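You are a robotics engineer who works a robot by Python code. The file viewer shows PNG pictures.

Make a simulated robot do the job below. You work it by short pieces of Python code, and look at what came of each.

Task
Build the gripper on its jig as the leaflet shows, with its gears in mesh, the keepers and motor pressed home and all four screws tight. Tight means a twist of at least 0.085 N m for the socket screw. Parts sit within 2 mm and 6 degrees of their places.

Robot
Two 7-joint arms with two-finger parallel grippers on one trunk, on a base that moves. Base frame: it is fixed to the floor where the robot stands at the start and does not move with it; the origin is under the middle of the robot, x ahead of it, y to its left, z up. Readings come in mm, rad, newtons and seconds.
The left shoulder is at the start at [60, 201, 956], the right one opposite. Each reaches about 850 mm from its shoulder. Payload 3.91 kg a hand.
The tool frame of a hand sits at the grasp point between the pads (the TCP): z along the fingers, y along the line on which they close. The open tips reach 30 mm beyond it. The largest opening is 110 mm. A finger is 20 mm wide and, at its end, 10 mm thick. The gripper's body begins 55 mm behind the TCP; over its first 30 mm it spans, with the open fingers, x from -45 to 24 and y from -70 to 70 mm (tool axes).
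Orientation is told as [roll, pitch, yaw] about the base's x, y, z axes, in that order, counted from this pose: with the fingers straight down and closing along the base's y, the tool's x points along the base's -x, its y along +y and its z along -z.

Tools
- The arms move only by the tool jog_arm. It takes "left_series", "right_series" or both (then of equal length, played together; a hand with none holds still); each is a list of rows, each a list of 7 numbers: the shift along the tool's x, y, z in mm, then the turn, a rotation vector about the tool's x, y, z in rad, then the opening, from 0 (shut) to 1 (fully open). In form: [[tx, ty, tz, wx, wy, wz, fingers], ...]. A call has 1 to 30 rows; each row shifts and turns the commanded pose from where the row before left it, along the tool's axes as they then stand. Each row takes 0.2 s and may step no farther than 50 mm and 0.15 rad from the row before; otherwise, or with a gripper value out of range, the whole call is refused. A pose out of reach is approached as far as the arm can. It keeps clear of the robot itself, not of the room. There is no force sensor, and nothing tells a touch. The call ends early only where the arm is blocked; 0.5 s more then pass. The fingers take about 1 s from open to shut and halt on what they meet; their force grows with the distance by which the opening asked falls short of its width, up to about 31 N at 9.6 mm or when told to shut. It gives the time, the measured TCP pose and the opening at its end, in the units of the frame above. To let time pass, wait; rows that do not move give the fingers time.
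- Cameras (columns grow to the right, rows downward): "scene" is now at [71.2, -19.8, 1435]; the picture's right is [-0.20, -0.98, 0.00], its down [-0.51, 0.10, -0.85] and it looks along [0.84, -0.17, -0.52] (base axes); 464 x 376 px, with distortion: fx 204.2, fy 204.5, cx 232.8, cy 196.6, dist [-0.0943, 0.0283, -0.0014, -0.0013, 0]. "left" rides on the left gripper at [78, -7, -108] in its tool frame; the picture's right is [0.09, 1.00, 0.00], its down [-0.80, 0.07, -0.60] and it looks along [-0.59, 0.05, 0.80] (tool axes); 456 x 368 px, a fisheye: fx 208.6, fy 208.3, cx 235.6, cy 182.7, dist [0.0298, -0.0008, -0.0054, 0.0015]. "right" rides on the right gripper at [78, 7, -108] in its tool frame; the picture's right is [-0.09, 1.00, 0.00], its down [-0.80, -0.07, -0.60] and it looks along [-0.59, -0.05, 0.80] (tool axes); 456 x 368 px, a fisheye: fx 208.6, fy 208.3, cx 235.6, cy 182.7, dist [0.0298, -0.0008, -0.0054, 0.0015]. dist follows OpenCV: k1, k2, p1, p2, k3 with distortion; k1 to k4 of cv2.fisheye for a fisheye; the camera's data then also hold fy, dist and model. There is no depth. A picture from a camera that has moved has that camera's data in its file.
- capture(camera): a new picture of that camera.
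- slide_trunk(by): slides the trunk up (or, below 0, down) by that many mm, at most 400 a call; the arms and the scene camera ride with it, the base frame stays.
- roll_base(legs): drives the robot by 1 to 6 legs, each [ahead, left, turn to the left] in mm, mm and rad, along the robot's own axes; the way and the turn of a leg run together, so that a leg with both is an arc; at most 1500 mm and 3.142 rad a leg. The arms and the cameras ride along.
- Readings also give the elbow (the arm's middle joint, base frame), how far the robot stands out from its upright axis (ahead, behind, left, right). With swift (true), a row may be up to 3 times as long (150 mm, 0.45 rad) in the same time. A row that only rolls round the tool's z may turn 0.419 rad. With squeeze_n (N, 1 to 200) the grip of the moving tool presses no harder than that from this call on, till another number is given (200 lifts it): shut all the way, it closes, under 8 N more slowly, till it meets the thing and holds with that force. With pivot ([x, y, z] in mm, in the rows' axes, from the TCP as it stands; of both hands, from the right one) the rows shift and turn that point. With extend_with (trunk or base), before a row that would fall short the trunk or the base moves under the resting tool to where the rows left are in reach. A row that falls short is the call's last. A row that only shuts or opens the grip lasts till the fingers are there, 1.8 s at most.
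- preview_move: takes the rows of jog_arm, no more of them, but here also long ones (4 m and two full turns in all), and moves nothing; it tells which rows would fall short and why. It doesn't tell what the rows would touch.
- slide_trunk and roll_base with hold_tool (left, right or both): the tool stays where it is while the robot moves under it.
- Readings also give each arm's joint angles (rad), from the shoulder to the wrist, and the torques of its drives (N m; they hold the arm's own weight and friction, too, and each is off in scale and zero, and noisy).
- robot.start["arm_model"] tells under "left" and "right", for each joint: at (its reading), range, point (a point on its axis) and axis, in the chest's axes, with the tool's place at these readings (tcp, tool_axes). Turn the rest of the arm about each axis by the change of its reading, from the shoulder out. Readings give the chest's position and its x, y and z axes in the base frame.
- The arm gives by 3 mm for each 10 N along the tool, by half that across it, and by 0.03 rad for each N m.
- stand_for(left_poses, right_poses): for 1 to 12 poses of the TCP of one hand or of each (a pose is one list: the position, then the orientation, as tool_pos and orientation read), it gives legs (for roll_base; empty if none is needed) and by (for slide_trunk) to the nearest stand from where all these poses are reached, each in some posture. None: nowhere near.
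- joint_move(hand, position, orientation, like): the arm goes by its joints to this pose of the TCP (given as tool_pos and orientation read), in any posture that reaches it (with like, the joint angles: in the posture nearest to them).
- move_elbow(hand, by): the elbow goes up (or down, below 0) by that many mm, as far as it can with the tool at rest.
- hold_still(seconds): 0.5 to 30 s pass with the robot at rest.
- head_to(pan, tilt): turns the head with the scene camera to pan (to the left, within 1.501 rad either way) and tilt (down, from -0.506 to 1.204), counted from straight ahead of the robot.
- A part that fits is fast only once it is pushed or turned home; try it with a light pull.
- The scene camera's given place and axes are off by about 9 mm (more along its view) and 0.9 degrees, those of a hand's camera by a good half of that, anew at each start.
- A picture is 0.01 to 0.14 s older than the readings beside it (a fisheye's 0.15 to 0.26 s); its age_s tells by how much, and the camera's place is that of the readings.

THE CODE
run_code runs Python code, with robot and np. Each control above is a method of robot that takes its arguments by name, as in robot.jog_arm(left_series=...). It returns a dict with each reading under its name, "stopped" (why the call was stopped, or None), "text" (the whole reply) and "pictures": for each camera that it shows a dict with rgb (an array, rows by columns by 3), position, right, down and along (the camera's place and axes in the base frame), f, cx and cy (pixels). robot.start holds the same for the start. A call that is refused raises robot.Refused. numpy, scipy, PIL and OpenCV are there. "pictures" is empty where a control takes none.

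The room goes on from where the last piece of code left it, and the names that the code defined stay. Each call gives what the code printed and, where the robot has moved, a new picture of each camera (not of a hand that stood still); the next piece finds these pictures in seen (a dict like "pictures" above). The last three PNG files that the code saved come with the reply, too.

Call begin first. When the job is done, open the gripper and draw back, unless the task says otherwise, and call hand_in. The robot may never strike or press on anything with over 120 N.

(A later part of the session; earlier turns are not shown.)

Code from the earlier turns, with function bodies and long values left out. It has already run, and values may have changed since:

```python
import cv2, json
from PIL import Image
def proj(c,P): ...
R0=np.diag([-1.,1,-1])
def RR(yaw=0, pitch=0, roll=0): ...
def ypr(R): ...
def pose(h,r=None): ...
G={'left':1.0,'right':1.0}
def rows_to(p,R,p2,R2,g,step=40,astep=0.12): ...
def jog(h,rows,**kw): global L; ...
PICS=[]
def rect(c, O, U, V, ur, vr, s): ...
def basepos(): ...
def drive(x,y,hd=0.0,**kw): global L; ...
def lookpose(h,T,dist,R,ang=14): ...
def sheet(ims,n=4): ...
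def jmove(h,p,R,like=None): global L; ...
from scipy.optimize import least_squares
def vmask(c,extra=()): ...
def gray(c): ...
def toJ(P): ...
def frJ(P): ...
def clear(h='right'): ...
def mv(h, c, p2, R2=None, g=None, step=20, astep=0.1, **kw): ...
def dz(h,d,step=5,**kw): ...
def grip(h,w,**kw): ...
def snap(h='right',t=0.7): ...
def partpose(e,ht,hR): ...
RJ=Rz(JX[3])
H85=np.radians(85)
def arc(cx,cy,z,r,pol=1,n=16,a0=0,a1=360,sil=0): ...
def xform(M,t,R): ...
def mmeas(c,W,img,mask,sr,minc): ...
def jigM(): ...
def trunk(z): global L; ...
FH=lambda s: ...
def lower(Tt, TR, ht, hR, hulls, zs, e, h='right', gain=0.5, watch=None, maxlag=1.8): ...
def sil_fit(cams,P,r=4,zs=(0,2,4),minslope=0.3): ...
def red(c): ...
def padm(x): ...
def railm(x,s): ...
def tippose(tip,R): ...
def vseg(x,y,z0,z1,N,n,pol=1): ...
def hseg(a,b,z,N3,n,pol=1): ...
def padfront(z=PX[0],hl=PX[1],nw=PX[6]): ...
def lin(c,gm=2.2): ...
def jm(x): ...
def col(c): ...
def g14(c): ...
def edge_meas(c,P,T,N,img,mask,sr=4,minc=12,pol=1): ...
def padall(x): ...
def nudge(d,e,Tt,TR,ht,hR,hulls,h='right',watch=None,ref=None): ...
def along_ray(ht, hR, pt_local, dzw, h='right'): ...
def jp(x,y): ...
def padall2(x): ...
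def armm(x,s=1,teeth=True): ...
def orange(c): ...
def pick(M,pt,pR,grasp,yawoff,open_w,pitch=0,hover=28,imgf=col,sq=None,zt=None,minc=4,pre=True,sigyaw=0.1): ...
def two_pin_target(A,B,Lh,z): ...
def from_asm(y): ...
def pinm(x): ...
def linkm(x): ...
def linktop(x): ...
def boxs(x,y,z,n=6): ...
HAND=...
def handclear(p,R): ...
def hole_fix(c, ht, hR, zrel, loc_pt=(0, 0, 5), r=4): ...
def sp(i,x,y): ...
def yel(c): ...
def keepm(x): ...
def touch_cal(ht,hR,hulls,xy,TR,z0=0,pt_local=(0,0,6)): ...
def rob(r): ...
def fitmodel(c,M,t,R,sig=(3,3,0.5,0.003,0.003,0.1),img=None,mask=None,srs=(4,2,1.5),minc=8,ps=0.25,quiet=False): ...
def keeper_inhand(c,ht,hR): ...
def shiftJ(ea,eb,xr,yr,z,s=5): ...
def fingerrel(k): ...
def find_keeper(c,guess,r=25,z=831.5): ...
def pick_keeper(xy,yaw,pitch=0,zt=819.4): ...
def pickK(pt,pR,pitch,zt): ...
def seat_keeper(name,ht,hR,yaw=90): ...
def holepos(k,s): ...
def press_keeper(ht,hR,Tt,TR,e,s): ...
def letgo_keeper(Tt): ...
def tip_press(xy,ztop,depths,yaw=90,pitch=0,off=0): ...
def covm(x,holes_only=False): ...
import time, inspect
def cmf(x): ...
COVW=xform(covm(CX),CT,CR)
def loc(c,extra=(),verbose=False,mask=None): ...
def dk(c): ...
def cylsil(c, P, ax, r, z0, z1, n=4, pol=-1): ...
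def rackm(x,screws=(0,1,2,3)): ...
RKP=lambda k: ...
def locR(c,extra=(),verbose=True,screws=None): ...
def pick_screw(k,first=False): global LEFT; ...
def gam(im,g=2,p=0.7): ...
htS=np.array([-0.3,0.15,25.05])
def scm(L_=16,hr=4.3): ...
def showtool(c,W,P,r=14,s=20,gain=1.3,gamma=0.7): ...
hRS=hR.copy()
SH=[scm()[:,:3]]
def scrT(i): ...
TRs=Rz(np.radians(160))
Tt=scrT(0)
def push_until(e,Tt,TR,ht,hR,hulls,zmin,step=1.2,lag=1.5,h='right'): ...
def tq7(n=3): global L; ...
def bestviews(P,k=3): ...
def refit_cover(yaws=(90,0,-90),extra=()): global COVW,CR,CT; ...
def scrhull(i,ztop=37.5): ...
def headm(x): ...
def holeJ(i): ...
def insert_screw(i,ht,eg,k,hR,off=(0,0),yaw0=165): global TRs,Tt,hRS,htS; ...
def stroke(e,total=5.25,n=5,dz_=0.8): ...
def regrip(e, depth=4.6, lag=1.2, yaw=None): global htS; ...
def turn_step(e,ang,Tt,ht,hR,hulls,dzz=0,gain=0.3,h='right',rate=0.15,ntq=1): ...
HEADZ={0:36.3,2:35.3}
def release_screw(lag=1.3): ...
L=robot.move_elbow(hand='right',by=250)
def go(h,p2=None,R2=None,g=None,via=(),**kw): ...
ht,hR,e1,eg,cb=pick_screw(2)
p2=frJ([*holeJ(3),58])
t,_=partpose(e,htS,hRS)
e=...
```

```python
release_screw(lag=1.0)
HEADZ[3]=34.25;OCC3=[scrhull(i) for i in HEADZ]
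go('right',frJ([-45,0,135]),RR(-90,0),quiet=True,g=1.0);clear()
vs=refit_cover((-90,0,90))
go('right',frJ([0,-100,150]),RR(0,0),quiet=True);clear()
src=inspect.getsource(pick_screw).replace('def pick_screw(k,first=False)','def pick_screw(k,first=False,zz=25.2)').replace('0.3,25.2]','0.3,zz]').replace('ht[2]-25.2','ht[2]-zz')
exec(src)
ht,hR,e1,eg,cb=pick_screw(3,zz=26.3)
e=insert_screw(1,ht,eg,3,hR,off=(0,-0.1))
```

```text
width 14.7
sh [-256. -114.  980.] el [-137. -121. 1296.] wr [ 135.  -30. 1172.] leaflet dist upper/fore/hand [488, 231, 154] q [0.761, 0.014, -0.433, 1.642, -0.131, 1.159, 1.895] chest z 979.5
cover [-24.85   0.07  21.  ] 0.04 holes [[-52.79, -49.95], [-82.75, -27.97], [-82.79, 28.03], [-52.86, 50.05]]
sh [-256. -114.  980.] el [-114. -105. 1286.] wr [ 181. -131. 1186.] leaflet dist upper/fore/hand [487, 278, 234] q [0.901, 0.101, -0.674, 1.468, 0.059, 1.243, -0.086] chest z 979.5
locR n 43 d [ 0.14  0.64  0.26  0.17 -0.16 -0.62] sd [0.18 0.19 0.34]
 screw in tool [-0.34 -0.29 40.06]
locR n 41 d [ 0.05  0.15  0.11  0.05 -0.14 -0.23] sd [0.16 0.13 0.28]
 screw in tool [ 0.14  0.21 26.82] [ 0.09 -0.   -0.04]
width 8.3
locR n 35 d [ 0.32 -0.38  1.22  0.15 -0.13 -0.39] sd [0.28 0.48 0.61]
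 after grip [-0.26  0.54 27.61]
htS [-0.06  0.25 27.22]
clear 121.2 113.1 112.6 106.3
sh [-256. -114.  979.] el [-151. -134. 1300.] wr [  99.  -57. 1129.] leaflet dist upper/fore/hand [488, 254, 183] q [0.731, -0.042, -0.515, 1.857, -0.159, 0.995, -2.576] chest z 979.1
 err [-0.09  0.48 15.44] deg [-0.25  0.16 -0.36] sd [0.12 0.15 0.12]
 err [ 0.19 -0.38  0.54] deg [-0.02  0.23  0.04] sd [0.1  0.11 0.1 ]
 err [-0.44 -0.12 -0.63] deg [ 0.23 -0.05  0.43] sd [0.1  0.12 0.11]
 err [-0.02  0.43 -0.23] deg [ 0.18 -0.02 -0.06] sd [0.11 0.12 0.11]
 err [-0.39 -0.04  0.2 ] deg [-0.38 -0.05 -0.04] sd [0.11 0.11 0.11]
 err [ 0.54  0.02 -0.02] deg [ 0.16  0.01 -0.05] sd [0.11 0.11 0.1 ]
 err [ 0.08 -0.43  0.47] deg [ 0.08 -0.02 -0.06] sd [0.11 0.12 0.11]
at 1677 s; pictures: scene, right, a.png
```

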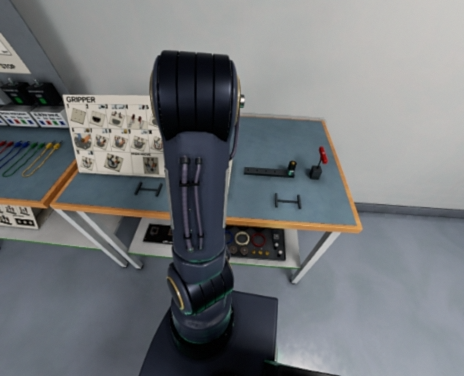

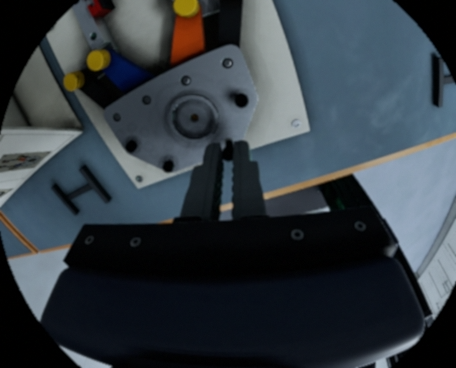

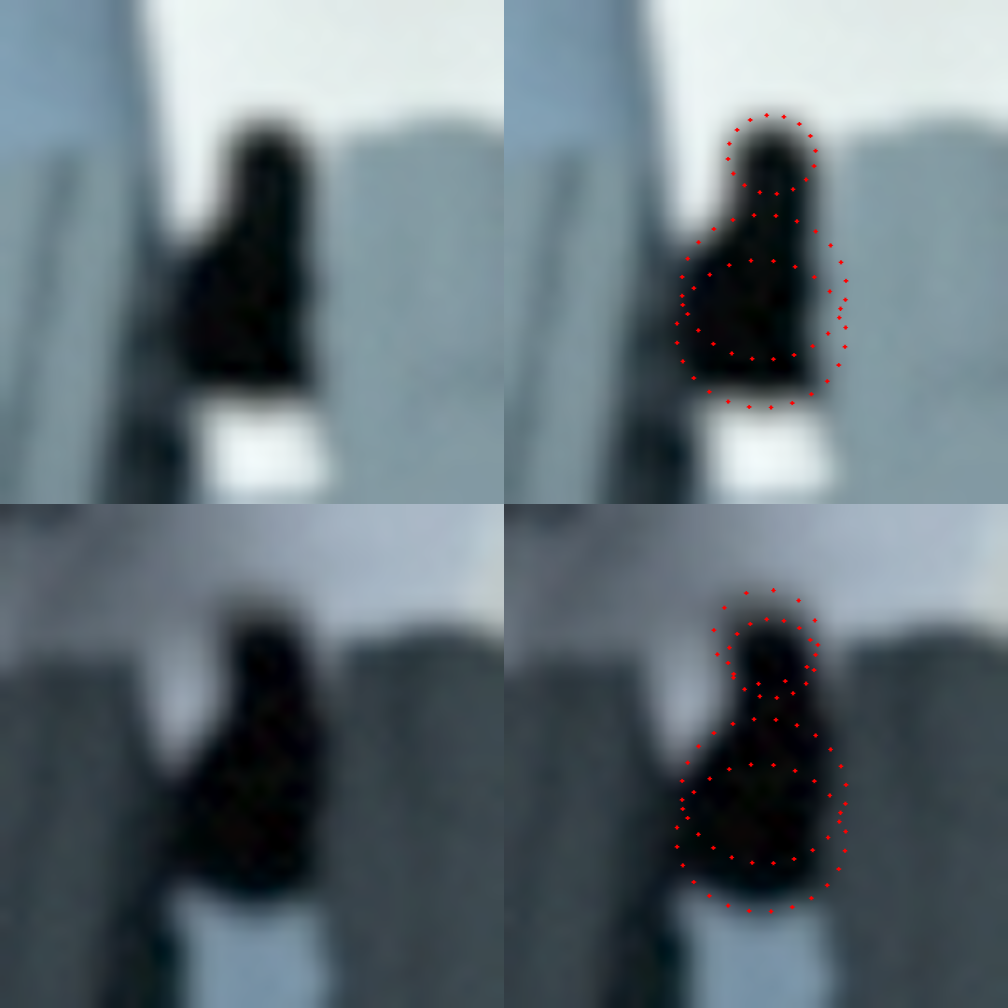

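```python
e=lower(Tt,TRs,htS,hRS,SH,[7,5.5,4,2.5,0.5,-1.5,-3],e,maxlag=1.6)
t,_=partpose(e,htS,hRS)
if t[2]-Tt[2]<-1.5: e=push_until(e,Tt,TRs,htS,hRS,SH,-8,lag=1.2)
Image.fromarray(showtool(e,np.r_[xform(scm(),htS,hRS)[:,:3],(COVW[:108,:3]-e['tp'])@e['tR']],htS+[0,0,8],r=24,s=14)).save('a.png')
```

```text
cmd z 7.0 err [ 0.23 -0.39  6.66] deg [ 0.11  0.01 -0.03]  w 7.7
 cmd z 5.5 err [ 0.26 -0.32  5.35] deg [ 0.11  0.03 -0.  ]  w 7.7
 cmd z 4.0 err [-0.24  0.05  3.82] deg [ 0.11  0.02 -0.02]  w 7.7
 cmd z 2.5 err [-0.22  0.19  2.49] deg [ 0.11 -0.   -0.05]  w 7.7
 cmd z 0.5 err [-0.02  0.36  0.19] deg [ 0.1   0.01 -0.02]  w 7.7
 cmd z -1.5 err [-0.06  0.26 -2.06] deg [ 0.13  0.01 -0.04]  w 7.7
 cmd z -3.0 err [ 0.26  0.01 -3.65] deg [ 0.07 -0.03 -0.06]  w 7.7
 cmd -4.9 err [-0.06 -0.06 -4.8 ] tq [-0.4, -5.87, 0.39, -5.21, -0.04, -0.11, 0.01]
 cmd -6.1 err [-0.07  0.01 -4.91] tq [-0.62, -5.42, 1.08, -4.91, 0.16, -0.3, 0.03]
 cmd -7.3 err [-0.07  0.01 -4.91] tq [-0.42, -5.01, 1.21, -4.38, 0.2, -0.38, 0.0]
 LAGS
at 1689 s; pictures: scene, right, a.png
```

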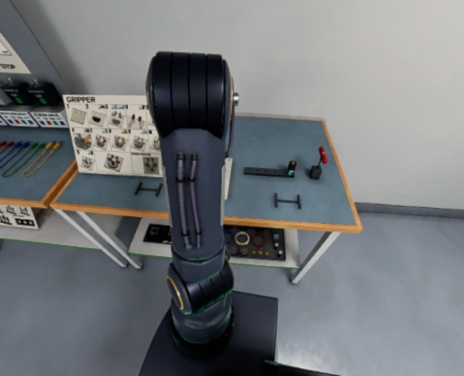

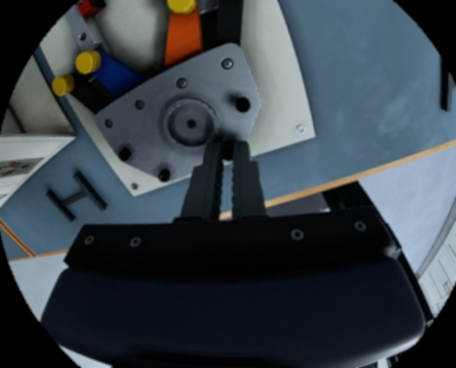

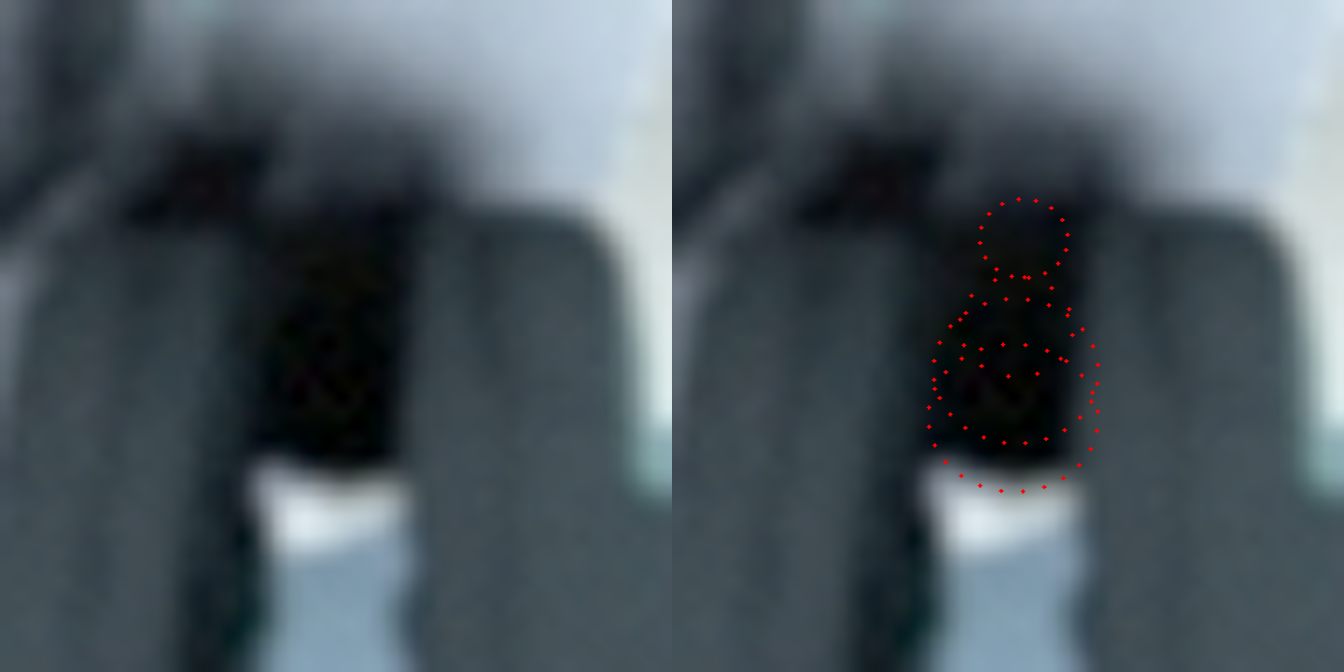

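```python
jog('right',[[0,0,-0.8,0,0,0,0.]])
e=loc(snap(),[])
e=stroke(e,5.3,4)
def regrip2(ztop,depth=4.4,lag=1.0):
    global htS
    top=frJ([*toJ(Tt)[:2],ztop])
    jog('right',[[0,0,-lag,0,0,0,G['right']]]);grip('right',15)
    a=-2.7-L['right_joint angles'][6];n=int(np.ceil(abs(a)/0.25))
    jog('right',[[0,0,-1.5/n,0,0,a/n,G['right']]]*n)
    e=loc(snap(),[]);R2=RR(ypr(e['tR'])[0],0);h2=np.array([0,0.25,30-depth])
    for i in range(4):
        mv('right',e,top-R2@h2,R2,step=3);e=loc(snap(),[]);a=e['tR'].T@(top-e['tp']);print(' head in tool',a.round(2))
        if np.hypot(a[0],a[1]-.25)<0.55 and abs(a[2]-h2[2])<0.5: break
    grip('right',0);e=loc(snap(),[]);a=e['tR'].T@(top-e['tp']);htS=np.array([a[0],0.25,a[2]]);print(' gripped',a.round(2))
    jog('right',[[0,0,0.8,0,0,0,0.]])
    return loc(snap(),[])
e=regrip2(36.35,4.0,lag=1.5)
e=stroke(e,5.5,4)
```

```text
yaw 89 err [ 0.25 -0.09 -5.35] n (82, 35) j7 -1.30 tq 0.0 [0.56, -4.83, -0.26, -3.5, -0.28, 0.35, 0.02] w 7.7
 yaw 13 err [ 0.45 -0.44 -5.68] n (88, 7) j7 0.04 tq 0.01 [-0.37, -5.09, 1.16, -3.3, 0.17, 0.26, -0.02] w 7.7
 yaw -63 err [-0.14 -0.48 -5.13] n (82, 76) j7 1.36 tq 0.05 [-0.51, -4.79, 1.38, -3.38, 0.28, 0.32, 0.01] w 7.7
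 yaw -139 err [-0.37 -0.1  -5.47] n (66, 85) j7 2.68 tq -0.01 [-0.43, -4.84, 1.25, -4.54, 0.18, -0.25, -0.03] w 7.7
width 14.6
 head in tool [-0.55  0.6  25.75]
 head in tool [-0.28 -0.05 26.17]
width 7.5
 gripped [ 0.3   0.42 26.9 ]
 yaw 91 err [ 0.29 -0.12 -6.17] n (83, 36) j7 -1.34 tq -0.01 [0.29, -4.57, -0.44, -4.06, -0.3, -0.19, 0.01] w 7.4
 yaw 12 err [ 0.41 -0.45 -6.12] n (77, 7) j7 0.02 tq 0.06 [0.64, -4.51, -0.74, -4.04, -0.36, -0.12, 0.03] w 7.4
 yaw -67 err [ 0.18 -0.57 -6.03] n (77, 78) j7 1.41 tq 0.01 [0.56, -4.52, -0.62, -3.61, -0.34, 0.33, -0.01] w 7.4
 yaw -146 err [ 0.08 -0.19 -6.04] n (70, 81) j7 2.78 tq 0.05 [0.28, -4.62, -0.65, -4.48, -0.31, -0.16, -0.06] w 7.4
at 1724 s; pictures: scene, right
```

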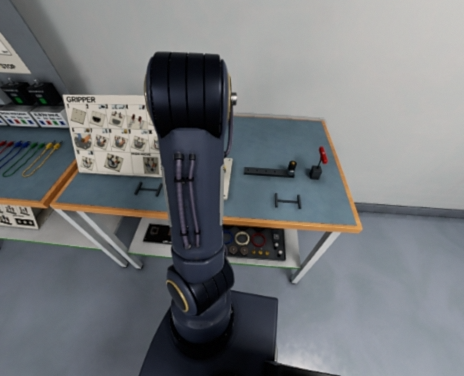

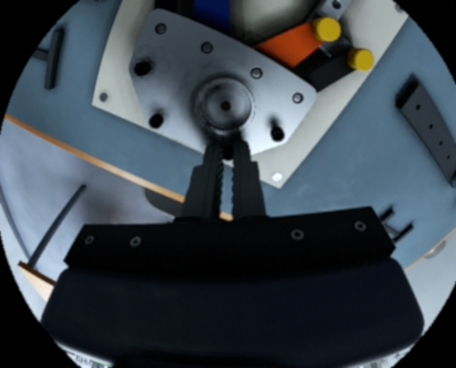

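```python
release_screw(lag=1.0)
HEADZ[1]=35.6;OCC3=[scrhull(i) for i in range(4)]
go('right',frJ([-45,0,135]),RR(-90,0),quiet=True,g=1.0);clear()
vs=refit_cover((-90,0,90))
def sideview(T,yaw,pitch,dist,ang):
    R=RR(yaw,pitch);p=lookpose('right',T,dist,R,ang)
    print('p',p.round(0),'tip',(p+R@[0,0,30]).round(0),'hand min z',(HAND@R.T+p)[:,2].min().round(0),'leaflet',handclear(p,R))
    return p,R
for yaw,pitch in((0,-50),(40,-50),(20,-55)): sideview(frJ([-68,0,33]),yaw,pitch,175,18)
```

```text
width 14.6
sh [-257. -116.  980.] el [-137. -119. 1296.] wr [ 135.  -32. 1171.] leaflet dist upper/fore/hand [490, 230, 155] q [0.543, 0.026, -0.663, 1.637, -0.117, 1.159, 1.88] chest z 979.7
cover [-24.62   0.27  21.  ] 0.26 holes [[-52.36, -49.86], [-82.41, -27.99], [-82.66, 28.01], [-52.81, 50.14]]
p [ 74. -43. 919.] tip [ 97. -43. 900.] hand min z 898.0 leaflet 179.0
p [ 91. -64. 919.] tip [108. -49. 900.] hand min z 898.0 leaflet 219.2
p [ 76. -56. 915.] tip [ 99. -48. 898.] hand min z 882.0 leaflet 208.3
at 1740 s; pictures: scene, right
```

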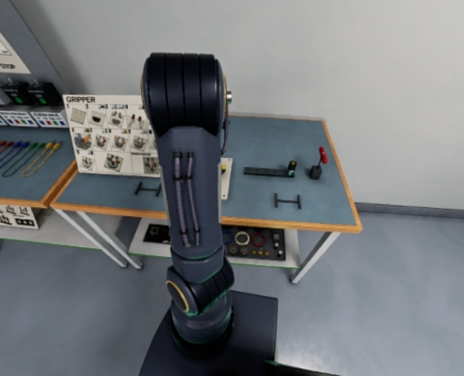

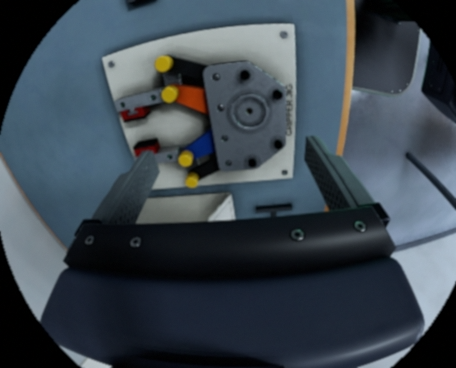

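```python
def heads_view(yaw=65,pitch=-50,dist=175,T=None,ret=True):
    T=frJ([-68,0,33]) if T is None else T
    p,R=sideview(T,yaw,pitch,dist,18)
    go('right',p+[0,0,70],R,quiet=True,g=1.0);go('right',p,R,quiet=True);clear();c=snap()
    e=loc(c,verbose=True)
    if ret: go('right',p+[0,0,70],R,quiet=True)
    return e
def show_heads(e,name='a.png'):
    ims=[]
    for i in range(4):
        P=frJ([*holeJ(i),31]);d=P-e['position'];d[2]=0;d/=np.linalg.norm(d);U=np.cross(d,[0,0,1.])
        im=gam(rect(e,P,U,np.array([0,0,1.]),(-12,12),(-10,12),15),1.5,0.7).copy()
        for z in range(22,43):
            yy=int((12-(z-31))*15);cv2.line(im,(0,yy),(12 if z%5 else 25,yy),(255,0,0),1)
            if z%5==0: cv2.putText(im,str(z),(28,yy+4),0,0.45,(255,0,0))
        el=np.degrees(np.arctan2((e['position']-P)[2],np.linalg.norm((e['position']-P)[:2])))
        # expected top edge for a head top at 32 (seated)
        yy=int((12-(32+4.3*np.tan(np.radians(el))-31))*15);cv2.line(im,(90,yy),(270,yy),(0,255,0),1)
        cv2.putText(im,'%d el%.0f'%(i,el),(250,20),0,0.5,(255,255,0));ims.append(im)
    Image.fromarray(np.hstack(ims)).save(name)
def head_z(e,z0):
    out=[]
    for i in range(4):
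        W=xform(arc(0,0,0,4.3,-1,32,sil=1),frJ([*holeJ(i),z0[i]]),RJ);d=e['position']-W[:,:3];d[:,2]=0;d/=np.linalg.norm(d,axis=1)[:,None]
        W=W[(d*W[:,6:9]).sum(1)<-0.75];z=0
        for sr in(2.5,1.5):
            W2=W.copy();W2[:,2]+=z;I,E,n=mmeas(e,W2,gray(e),vmask(e),sr,5)
            if len(I)==0: z=np.nan;break
            z=least_squares(lambda x:((proj(e,W[I,:3]+[0,0,x[0]])-E)*n).sum(1),[z]).x[0]
        out.append(round(z0[i]+z,2))
    return out
hv=heads_view();show_heads(hv);print(head_z(hv,[HEADZ[i] for i in range(4)]))
```

```text
p [107. -70. 919.] tip [117. -49. 900.] hand min z 898.0 leaflet 217.7
sh [-258. -115.  980.] el [-162. -207. 1290.] wr [  39. -212. 1051.] leaflet dist upper/fore/hand [490, 376, 189] q [0.106, -0.25, -1.567, 2.112, 1.012, 0.812, -2.196] chest z 979.3
loc n (92, 50) res 0.109 0.365 d [ 2.74 -0.25 -0.   -0.24  2.71  1.34] sd [0.08 0.09 0.16]
[np.float64(36.55), np.float64(35.41), np.float64(35.22), np.float64(32.93)]
at 1746 s; pictures: scene, right, a.png
```

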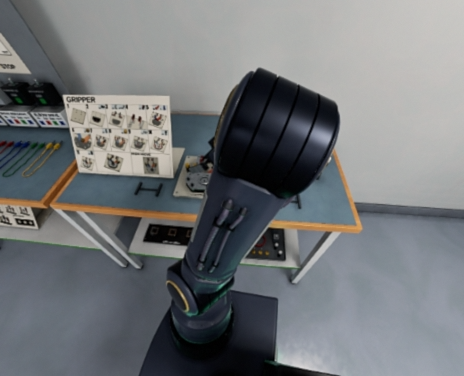

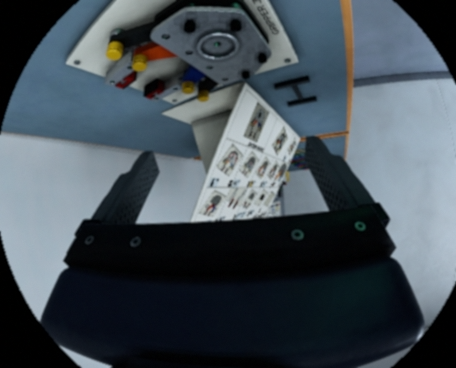

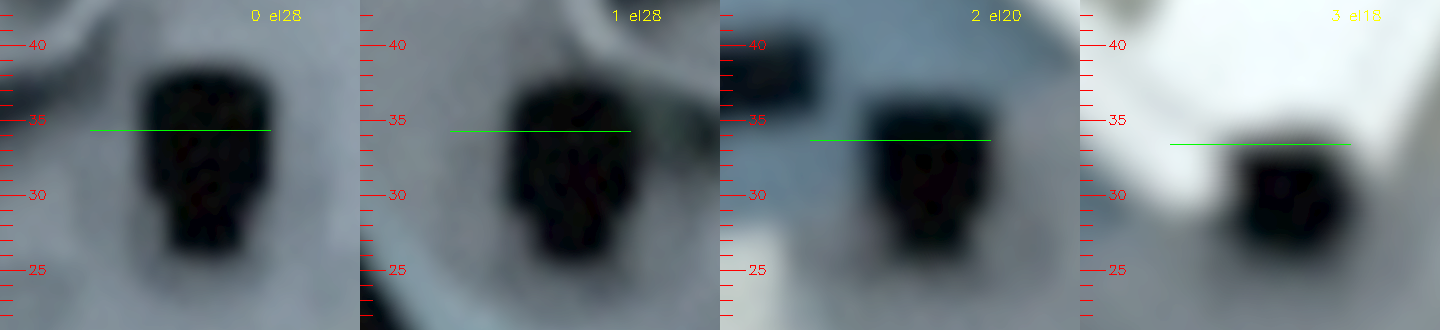

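```python
HEADZ={0:36.4,1:35.35,2:35.25,3:33.4}
def home():
    go('right',[150,-150,1060],RR(0,0),quiet=True)
    q=L['right_joint angles']
    if abs(q[2])>0.35: jmove('right',np.array([150,-150,1060.]),RR(0,0),like=[1.6,0.1,0,1.3,0,1.4,0])
def grab_head(i,depth=4.6,yaw=178):
    global Tt,htS,hRS,TRs
    Tt=frJ([*holeJ(i),42.0]);top=frJ([*holeJ(i),HEADZ[i]]);R2=RR(yaw,0);h2=np.array([0,0.25,30-depth]);hRS=R0.T.copy()
    p2=top-R2@h2
    go('right',p2+[0,0,50],RR(80,0),quiet=True,g=16/110);go('right',p2+[0,0,12],R2,quiet=True);e=loc(snap(),[])
    mv('right',e,p2+[0,0,7],R2,step=3);e=loc(snap(),[])
    for k in range(4):
        mv('right',e,p2,R2,step=3);e=loc(snap(),[]);a=e['tR'].T@(top-e['tp']);print(' head in tool',a.round(2))
        if np.hypot(a[0],a[1]-.25)<0.55 and abs(a[2]-h2[2])<0.5: break
    grip('right',0);e=loc(snap(),[]);a=e['tR'].T@(top-e['tp']);htS=np.array([a[0],0.25,a[2]]);print(' gripped',a.round(2))
    jog('right',[[0,0,0.8,0,0,0,0.]])
    return loc(snap(),[])
def run_in(i,n,depth=4.6,yaw=168):
    e=grab_head(i,depth,yaw)
    for k in range(n):
        if k: e=regrip2(HEADZ[i],depth,lag=0.8)
        q0=L['right_joint angles'][6];e=stroke(e,5.5,4,dz_=1.0);HEADZ[i]-=(L['right_joint angles'][6]-q0)/6.283*1.0
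        print('head',i,round(HEADZ[i],2))
    release_screw(lag=0.8)
    go('right',pose('right')[0]+[0,0,20],RR(-60,0),quiet=True)
home();clear()
run_in(0,3)
```

```text
jm [ 150.3 -150.  1061. ] [-0.3  0.   0.1] [1.429, -0.052, -0.134, 1.395, -0.009, 1.449, -0.077] None
sh [-257. -116.  981.] el [-158. -127. 1304.] wr [ 151. -152. 1265.] leaflet dist upper/fore/hand [490, 344, 276] q [1.429, -0.052, -0.134, 1.395, -0.009, 1.449, -0.077] chest z 980.4
 head in tool [ 0.08  0.79 25.81]
 head in tool [ 0.32  0.29 25.53]
width 8.2
 gripped [-0.52  0.17 25.3 ]
 yaw 89 err [-0.51  0.09 -6.46] n (96, 6) j7 -1.44 tq 0.05 [0.44, -7.1, -0.64, -4.5, -0.31, -0.14, -0.03] w 8.2
 yaw 10 err [-0.17 -0.21 -6.09] n (91, 46) j7 -0.07 tq 0.03 [0.4, -7.38, -0.74, -4.55, -0.41, 0.26, 0.04] w 8.2
 yaw -68 err [-0.52 -0.36 -6.27] n (82, 72) j7 1.29 tq 0.02 [0.59, -7.22, -0.95, -4.27, -0.33, 0.26, -0.01] w 8.2
 yaw -147 err [-0.79  0.1  -6.49] n (70, 59) j7 2.69 tq 0.03 [-0.49, -7.22, 0.67, -4.74, 0.2, 0.08, -0.03] w 8.2
head 0 35.53
width 15.6
 head in tool [-0.31 -0.44 25.98]
 head in tool [-0.06  0.47 24.72]
 head in tool [ 0.78  0.25 25.5 ]
 head in tool [ 0.09 -0.02 25.72]
width 8.9
 gripped [-0.74  0.01 25.23]
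 yaw 83 err [-0.38 -0.08 -7.13] n (96, 5) j7 -1.32 tq 0.01 [-0.28, -7.43, 0.65, -5.04, 0.09, -0.08, -0.03] w 8.9
 yaw 4 err [-0.34 -0.5  -7.1 ] n (90, 46) j7 0.05 tq 0.0 [0.44, -7.4, -0.38, -4.32, -0.17, 0.14, -0.05] w 8.9
 yaw -75 err [-0.68  0.26 -6.86] n (71, 71) j7 1.41 tq 0.05 [0.32, -7.01, -1.12, -4.3, -0.28, 0.21, -0.02] w 8.8
 yaw -154 err [ 0.24 -0.01 -6.99] n (68, 58) j7 2.77 tq 0.01 [0.48, -6.74, -1.11, -4.06, -0.37, 0.26, 0.0] w 8.8
head 0 34.66
width 14.4
 head in tool [-0.06  0.45 25.57]
width 8.7
 gripped [ 0.16 -0.16 25.93]
 yaw 81 err [-0.5  -0.56 -8.22] n (96, 5) j7 -1.31 tq -0.06 [-0.62, -6.75, 0.73, -4.55, 0.24, -0.17, -0.05] w 8.7
 yaw 2 err [-0.16 -0.18 -8.34] n (92, 49) j7 0.07 tq 0.02 [0.51, -6.77, -0.92, -4.93, -0.3, -0.18, 0.0] w 8.7
 yaw -76 err [-0.59  0.07 -8.05] n (71, 70) j7 1.42 tq 0.04 [0.35, -6.46, -0.98, -3.73, -0.34, 0.27, -0.02] w 8.7
 yaw -155 err [ 0.08 -0.07 -8.08] n (67, 60) j7 2.78 tq 0.01 [0.4, -5.71, -1.19, -3.24, -0.26, 0.3, -0.01] w 8.7
head 0 33.79
width 14.9
at 1831 s; pictures: scene, right
```

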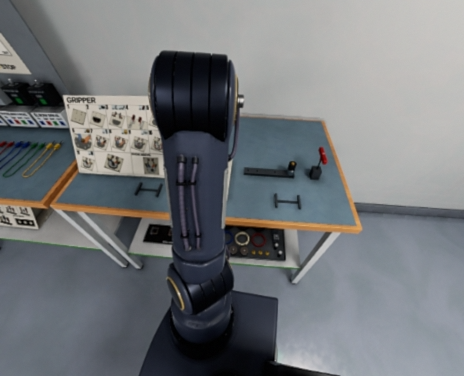

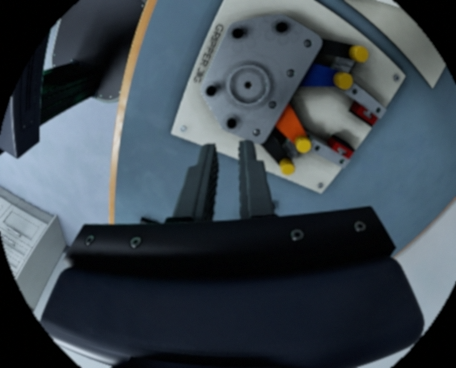

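```python
vs=refit_cover((-90,0,90))
run_in(2,2,yaw=177)
home()
# look at the key
KT=np.array([225.2,-469.1,943.7])
kv=[]
for yaw,pitch,T,dist in [(0,0,KT,200),(-60,0,KT,200),(-110,0,KT,200),(50,0,KT,200)]:
    R=RR(yaw,pitch);p=lookpose('right',T,dist,R,14);print(p.round(0),(p+R@[0,0,30]).round(0))
    go('right',p,R,quiet=True,g=1.0);kv.append(snap())
clear()
Image.fromarray(sheet([cv2.resize(gam(v['rgb'][20:220,100:360],1.3,0.8),None,fx=3,fy=3,interpolation=cv2.INTER_CUBIC) for v in kv],2)).save('a.png')
```

```text
cover [-24.99   0.38  21.  ] -0.78 holes [[-53.64, -49.24], [-83.28, -26.83], [-82.52, 29.16], [-52.28, 50.75]]
 head in tool [ 0.14  0.26 25.54]
width 8.7
 gripped [ 0.67 -0.14 24.85]
 yaw 98 err [ 0.05 -0.55 -7.01] n (60, 86) j7 -1.30 tq 0.05 [-1.06, -5.97, 1.4, -5.48, 0.2, -0.32, 0.03] w 8.7
 yaw 19 err [ 0.31 -0.6  -7.11] n (74, 35) j7 0.06 tq 0.05 [-0.08, -5.44, -0.2, -5.31, -0.28, -0.19, 0.01] w 8.6
 yaw -59 err [ 0.04 -0.57 -7.58] n (80, 32) j7 1.41 tq 0.0 [-0.13, -5.35, -0.18, -5.24, -0.22, -0.24, -0.02] w 8.6
 yaw -138 err [-0.11 -0.38 -7.5 ] n (79, 77) j7 2.79 tq 0.04 [-1.09, -4.63, 1.11, -4.17, 0.34, 0.12, -0.07] w 8.6
head 2 34.38
width 15.0
 head in tool [-0.18 -0.33 25.58]
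 head in tool [ 0.4   0.19 24.89]
 head in tool [-0.12  0.89 25.27]
 head in tool [ 0.25  0.39 25.6 ]
width 8.7
 gripped [ 0.67 -0.27 25.97]
 yaw 98 err [ 0.03 -0.68 -7.87] n (61, 83) j7 -1.28 tq 0.02 [-0.08, -5.61, -0.28, -4.39, -0.36, -0.13, -0.04] w 8.7
 yaw 19 err [-0.01 -0.63 -8.01] n (78, 36) j7 0.07 tq 0.05 [0.01, -5.34, -0.76, -4.45, -0.32, -0.12, -0.06] w 8.7
 yaw -60 err [-0.09 -0.57 -8.73] n (81, 32) j7 1.43 tq 0.02 [0.06, -4.81, -0.54, -4.86, -0.29, -0.19, -0.05] w 8.7
 yaw -139 err [-0.03 -0.6  -8.69] n (76, 76) j7 2.78 tq 0.05 [-0.11, -4.25, -1.15, -4.9, -0.36, -0.25, 0.03] w 8.8
head 2 33.52
width 14.9
jm [ 150.3 -148.1 1059.5] [ 0.1  0.  -0.1] [1.497, -0.052, -0.07, 1.4, -0.007, 1.443, -0.086] None
[ 249. -482. 1036.] [ 249. -482. 1006.]
Traceback (most recent call last):
  File "code172", line 9, in <module>
    go('right',p,R,quiet=True,g=1.0);kv.append(snap())
    ~~^^^^^^^^^^^^^^^^^^^^^^^^^^^^^^
  File "code161", line 15, in go
    if p2 is not None: assert np.linalg.norm(p-p2)<8,('move fell short',p,p2,L['text'][-400:])
                              ^^^^^^^^^^^^^^^^^^^^^^
AssertionError: ('move fell short', array([ 237.235, -445.699, 1037.6  ]), array([ 248.538, -481.725, 1035.715]), " at the shoulder); short by 39.0 mm and 0.0 rad)\nright joints allow a turn about the tool's z of: [3.491, -2.269]\ntrunk travel left (down, up): [-425.0, 165.0]\nrobot x, y, heading: [676.6, 805.0, 0.229]\nstands out: [401.0, 299.0, 382.0, 774.0]\nchest position: [672.5, 807.5, 980.3]\nchest axes: [[0.9733, 0.2295, 0.0002], [-0.2295, 0.9733, 0.0011], [0.0, -0.0011, 1.0]]\nhead pan, tilt: [-1.398, 0.901]")
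at 1905 s; pictures: scene, right
```

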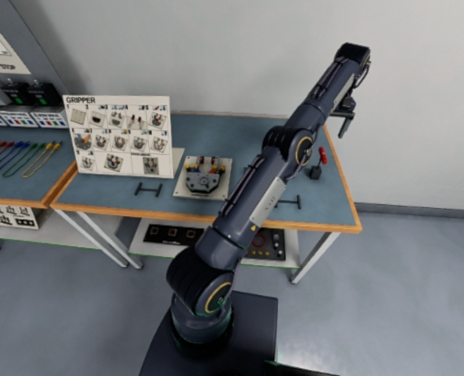

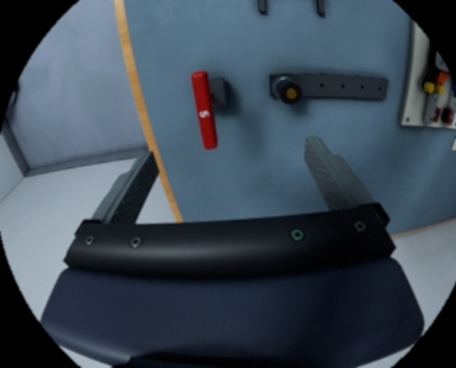

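```python
go('right',[120,-200,1060],RR(0,0),quiet=True)
print(basepos(),H85)
drive(-440,-305,H85)
trunk(1040)
p,R=pose('right');print(p.round(0));clear()
kv=[]
for yaw,pitch,T,dist in [(0,0,KT,200),(-60,0,KT,200),(-120,0,KT,200),(60,0,KT,200)]:
    R=RR(yaw,pitch);p=lookpose('right',T,dist,R,14);print(p.round(0),(p+R@[0,0,30]).round(0))
    go('right',p,R,quiet=True,g=1.0);kv.append(snap())
clear()
Image.fromarray(sheet([cv2.resize(gam(v['rgb'][20:220,100:360],1.3,0.8),None,fx=3,fy=3,interpolation=cv2.INTER_CUBIC) for v in kv],2)).save('a.png')
```

```text
(array([-459.616, -153.886]), 1.481) 1.4835298641951802
base (array([-446.196, -307.85 ]), 1.483) None
chest z 1039.1 None
[ 139. -348. 1117.]
sh [-239. -266. 1039.] el [-160. -271. 1368.] wr [ 138. -350. 1322.] leaflet dist upper/fore/hand [577, 532, 474] q [1.609, -0.117, -0.131, 1.489, 0.044, 1.421, -0.258] chest z 1039.1
[ 249. -482. 1036.] [ 249. -482. 1006.]
[ 226. -496. 1036.] [ 226. -496. 1006.]
[ 203. -483. 1036.] [ 203. -483. 1006.]
[ 248. -455. 1036.] [ 248. -455. 1006.]
sh [-238. -266. 1039.] el [ -24. -315. 1296.] wr [ 248. -457. 1241.] leaflet dist upper/fore/hand [568, 551, 553] q [1.822, 0.361, -0.161, 1.068, 0.188, 1.393, -1.531] chest z 1039.2
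at 1925 s; pictures: scene, right, left, a.png
```

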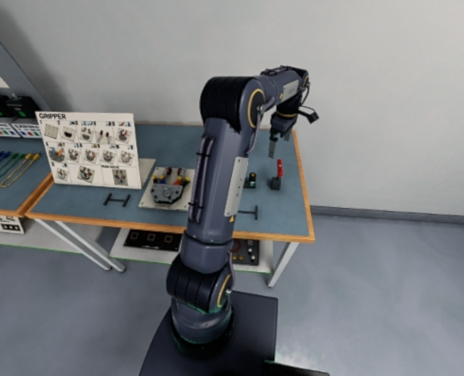

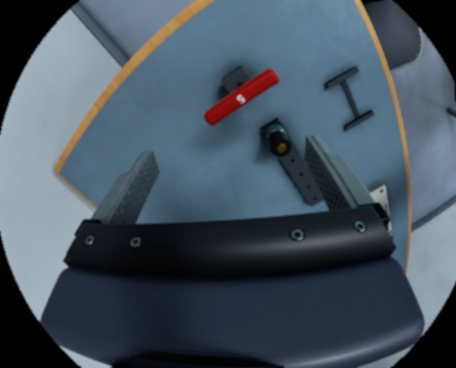

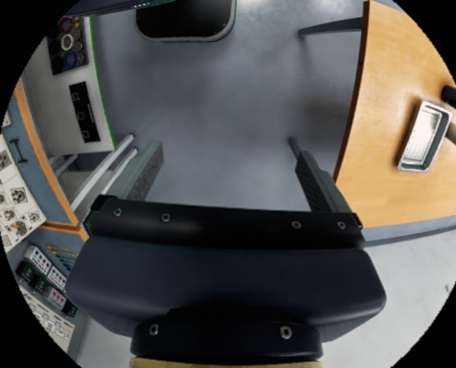

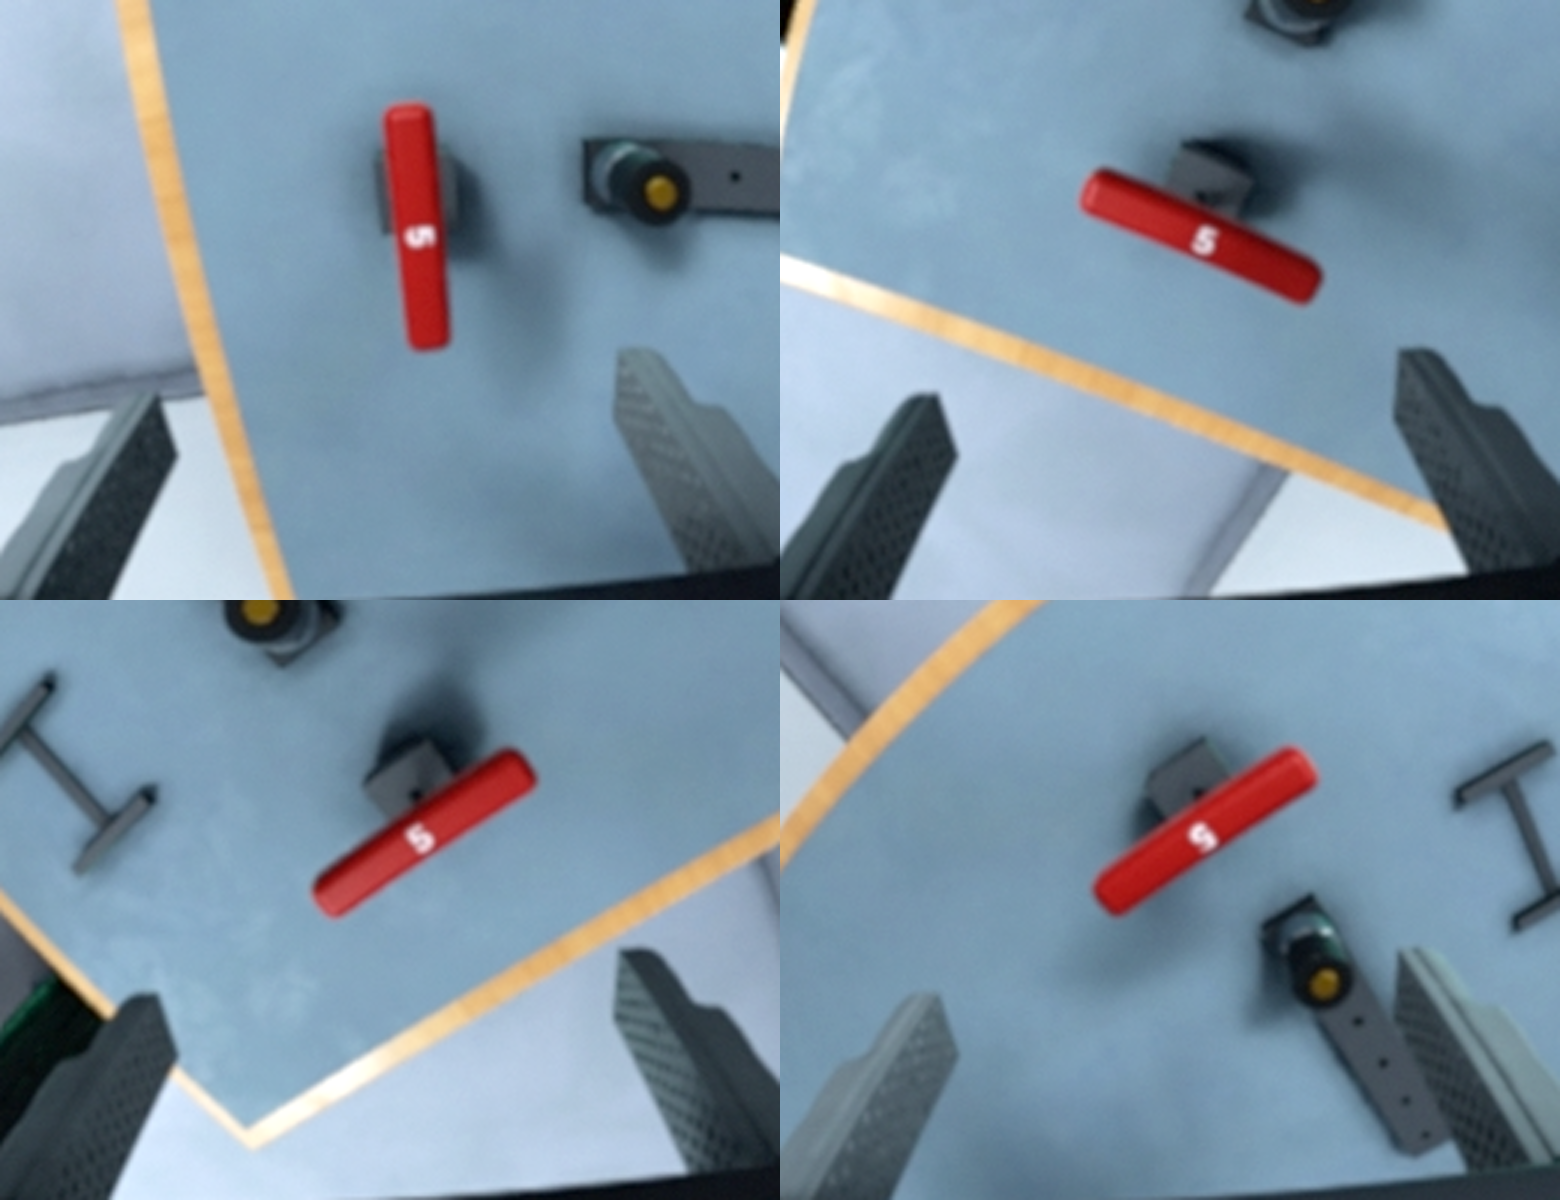

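```python
ks=[]
for yaw,pitch,T,dist in [(-75,-40,[225.5,-469.5,905],230),(-10,-45,[225.5,-469.5,905],230)]:
    p,R=sideview(np.array(T),yaw,pitch,dist,18)
    print(robot.preview_move(right_series=rows_to(*pose('right'),p,R,1.0,200,0.6))['text'][:300])
```

```text
p [ 194. -401.  995.] tip [ 199. -419.  972.] hand min z 998.0 leaflet 330.3
every row is in reach
p [ 142. -468.  988.] tip [ 163. -471.  967.] hand min z 979.0 leaflet 502.1
every row is in reach
at 1925 s; pictures: scene
```

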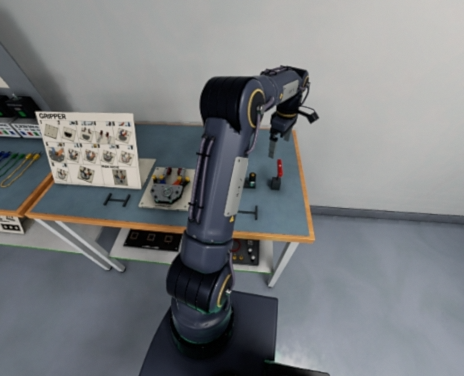

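```python
go('right',[200,-400,1050],RR(-20,-10),quiet=True)
for yaw,pitch,T,dist in [(-75,-40,[225.5,-469.5,905],230),(-10,-45,[225.5,-469.5,905],230)]:
    p,R=sideview(np.array(T),yaw,pitch,dist,18)
    go('right',p+[0,0,30],R,quiet=True);go('right',p,R,quiet=True);ks.append(snap());clear();dz('right',30,step=15)
go('right',[160,-400,1050],RR(0,0),quiet=True);clear()
ims=[]
for v in ks:
    P=np.array([225.5,-469.5,885]);d=P-v['position'];d[2]=0;d/=np.linalg.norm(d);U=np.cross(d,[0,0,1.])
    im=gam(rect(v,P,U,np.array([0,0,1.]),(-50,50),(-80,75),6),1.5,0.7).copy()
    for z in range(810,960,10):
        yy=int((75-(z-885))*6);cv2.line(im,(0,yy),(20,yy),(255,0,0),1);cv2.putText(im,str(z),(22,yy+4),0,0.45,(255,0,0))
    for uu in range(-40,41,10): cv2.line(im,((uu+50)*6,0),((uu+50)*6,15),(255,0,0),1)
    ims.append(im)
Image.fromarray(np.hstack(ims)).save('a.png')
```

```text
p [ 194. -401.  995.] tip [ 199. -419.  972.] hand min z 998.0 leaflet 330.3
sh [-237. -265. 1040.] el [ -87. -275. 1342.] wr [ 160. -275. 1151.] leaflet dist upper/fore/hand [577, 404, 404] q [1.463, 0.112, -0.038, 1.768, -0.913, 0.927, 1.861] chest z 1039.4
p [ 142. -468.  988.] tip [ 163. -471.  967.] hand min z 979.0 leaflet 502.1
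sh [-239. -266. 1040.] el [-226. -407. 1347.] wr [  -1. -444. 1134.] leaflet dist upper/fore/hand [578, 613, 572] q [0.529, -0.497, -1.358, 2.145, -0.7, 0.035, 0.199] chest z 1040.0
sh [-239. -266. 1040.] el [-141. -394. 1337.] wr [ 161. -403. 1258.] leaflet dist upper/fore/hand [578, 547, 509] q [0.003, -0.36, -1.482, 1.504, -0.374, 1.316, -0.026] chest z 1039.6
at 1939 s; pictures: scene, right, a.png
```

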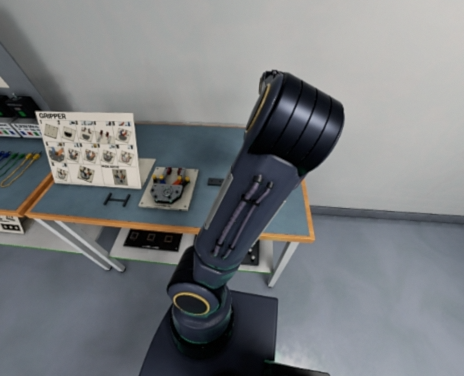

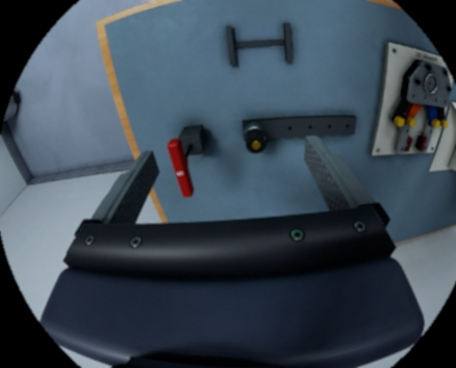

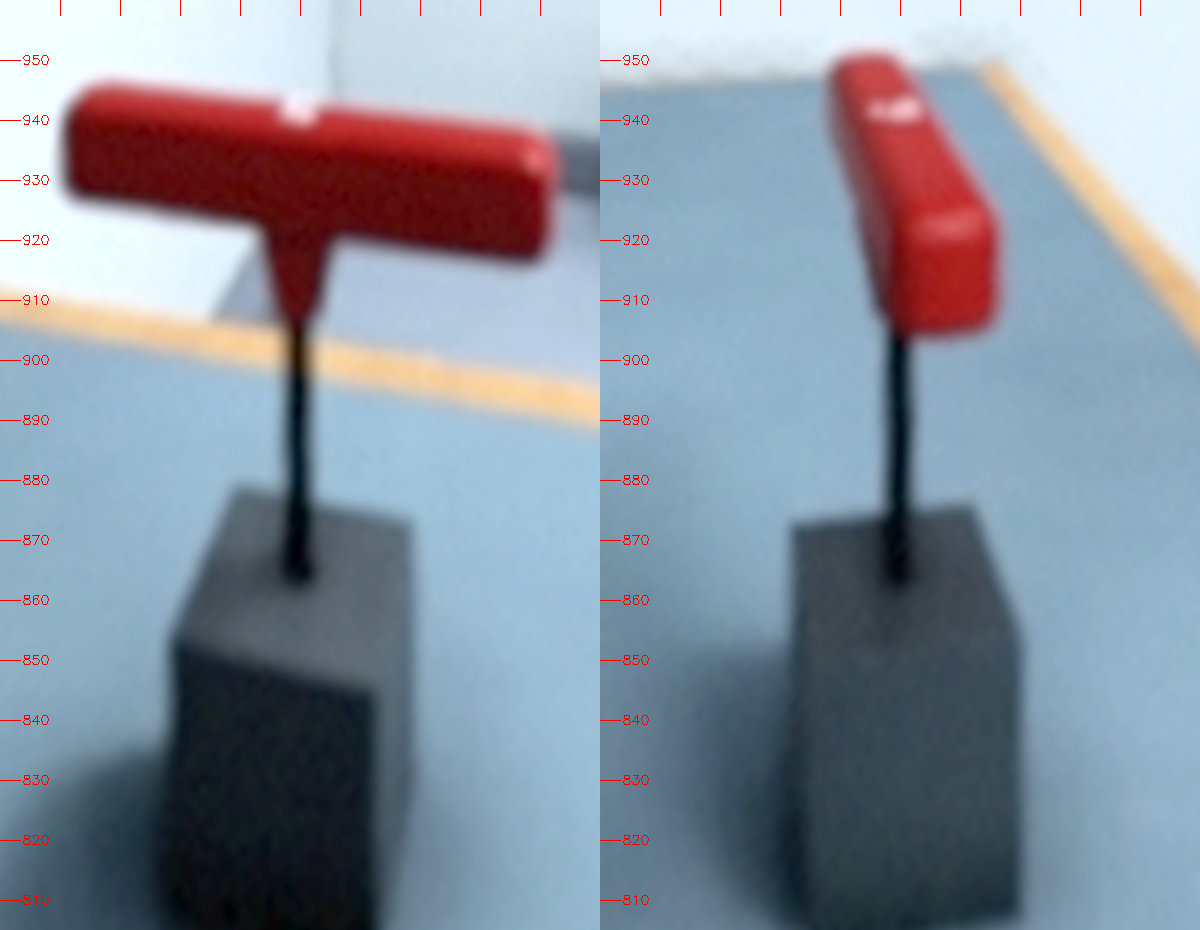

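```python
def home():
    go('right',[150,-260,1080],RR(0,0),quiet=True)
    q=L['right_joint angles']
    if abs(q[2])>0.35: jmove('right',np.array([150,-260,1080.]),RR(0,0),like=[1.6,0.1,0,1.3,0,1.4,0])
home();trunk(1000);clear()
go('right',frJ([-45,0,135]),RR(0,0),quiet=True)
c=snap();e=loc(c,verbose=True)
vs=refit_cover((0,90,0,-90));clear()
for v in vs: print(v['tp']-[x for x in PICS if x['rgb'] is v['rgb']][0]['tp'])
```

```text
jm [ 151.3 -259.4 1080.4] [0.1 0.  0.1] [1.47, -0.089, 0.028, 1.571, -0.042, 1.312, 0.045] None
chest z 1001.0 None
sh [-237. -266. 1001.] el [-150. -277. 1328.] wr [ 151. -262. 1247.] leaflet dist upper/fore/hand [563, 422, 375] q [1.468, -0.089, 0.028, 1.574, -0.044, 1.307, 0.047] chest z 1001.0
loc n (131, 84) res 0.064 0.327 d [ 0.32  0.47 -0.36 -0.28  0.59 -0.19] sd [0.12 0.18 0.1 ]
cover [-24.51   0.09  21.  ] -0.69 holes [[-53.09, -49.57], [-82.77, -27.21], [-82.09, 28.79], [-51.88, 50.42]]
sh [-239. -264. 1001.] el [ -73. -238. 1294.] wr [ 120.  -26. 1171.] leaflet dist upper/fore/hand [548, 239, 159] q [0.909, 0.194, 0.171, 1.56, -0.314, 1.159, 2.402] chest z 1000.4
[0.428 0.469 0.119]
[-0.019 -0.052 -0.107]
[ 0.483  0.028 -0.607]
[ 0.339 -0.294  1.294]
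at 1961 s; pictures: scene, right, left
```

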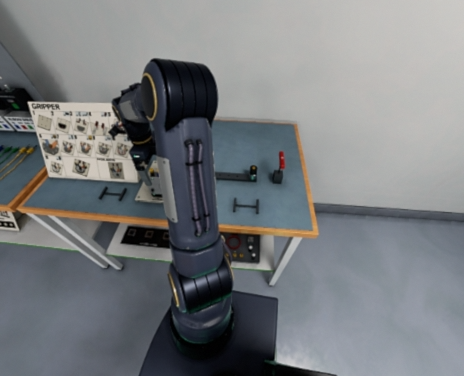

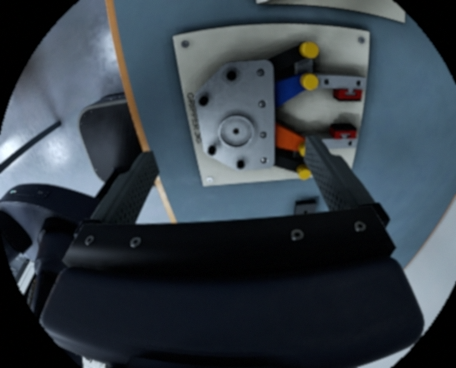

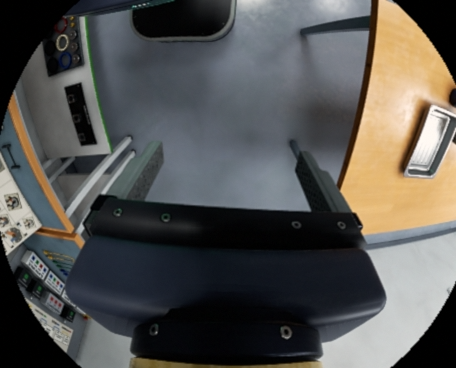

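```python
def tqs(n=3):
    global L
    v=[]
    for i in range(n):
        L=robot.hold_still(seconds=0.5);v.append(L['right_joint torques'][6])
    return np.array(v)
def grab_head(i,depth=4.6,yaw=195,sq=200):
    global Tt,htS,hRS,TRs
    Tt=frJ([*holeJ(i),42.0]);top=frJ([*holeJ(i),HEADZ[i]]);R2=RR(yaw,0);h2=np.array([0,0.25,30-depth]);hRS=R0.T.copy()
    p2=top-R2@h2
    go('right',p2+[0,0,50],RR(60,0),quiet=True,g=16/110);go('right',p2+[0,0,12],R2,quiet=True);e=loc(snap(),[])
    mv('right',e,p2+[0,0,7],R2,step=3);e=loc(snap(),[])
    for k in range(5):
        mv('right',e,p2,R2,step=3);e=loc(snap(),[]);a=e['tR'].T@(top-e['tp']);print(' head in tool',a.round(2))
        if np.hypot(a[0],a[1]-.25)<0.55 and abs(a[2]-h2[2])<0.35: break
    grip('right',0,squeeze_n=sq);e=loc(snap(),[]);a=e['tR'].T@(top-e['tp']);htS=np.array([a[0],0.25,a[2]]);print(' gripped',a.round(2),L['right_joint angles'])
    return e
def creep(step,lim=0.07,nmax=40,n=2,pv=None,dz_=1.0,log=None):
    pv=[float(x) for x in (htS if pv is None else pv)];out=[]
    for k in range(nmax):
        if L['right_joint angles'][6]+step>2.88: print(' end of stroke');break
        m=max(1,int(np.ceil(abs(step)/0.12)))
        jog('right',[[0,0,dz_*step/6.283/m,0,0,step/m,G['right']]]*m,pivot=pv);v=tqs(n)
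        if v.mean()>lim: v=np.r_[v,tqs(3)]
        out.append((L['right_joint angles'][6],round(v.mean(),3)))
        if v.mean()>lim: print(' torque',v,'w',L['right_width']);break
    print(' '.join('%.2f:%.2f'%o for o in out));return v.mean()>lim if len(out) else False
HEADZ[3]=33.2
e=grab_head(3,4.1,200,sq=18)
print(tqs(6))
creep(0.3)
e=loc(snap(),[]);print(toJ(partpose(e,htS,hRS)[0]).round(2))
```

```text
head in tool [-0.61  0.72 26.16]
 head in tool [-0.01  0.42 25.25]
 head in tool [ 0.14  0.36 26.1 ]
width 8.6
 gripped [ 0.37  0.1  26.09] [1.37, 0.55, 0.935, 1.518, -0.801, 1.19, -2.279]
[ 0.01 -0.03 -0.03  0.02  0.03  0.04]
 end of stroke
-2.00:-0.01 -1.72:-0.03 -1.44:-0.01 -1.16:-0.01 -0.89:-0.01 -0.60:-0.03 -0.33:0.03 -0.04:0.04 0.25:0.03 0.52:0.01 0.80:0.02 1.08:-0.01 1.37:0.02 1.64:0.01 1.92:0.01 2.21:-0.02 2.49:-0.01 2.77:-0.03
[-51.88  50.15  32.63]
at 2018 s; pictures: scene, right
```

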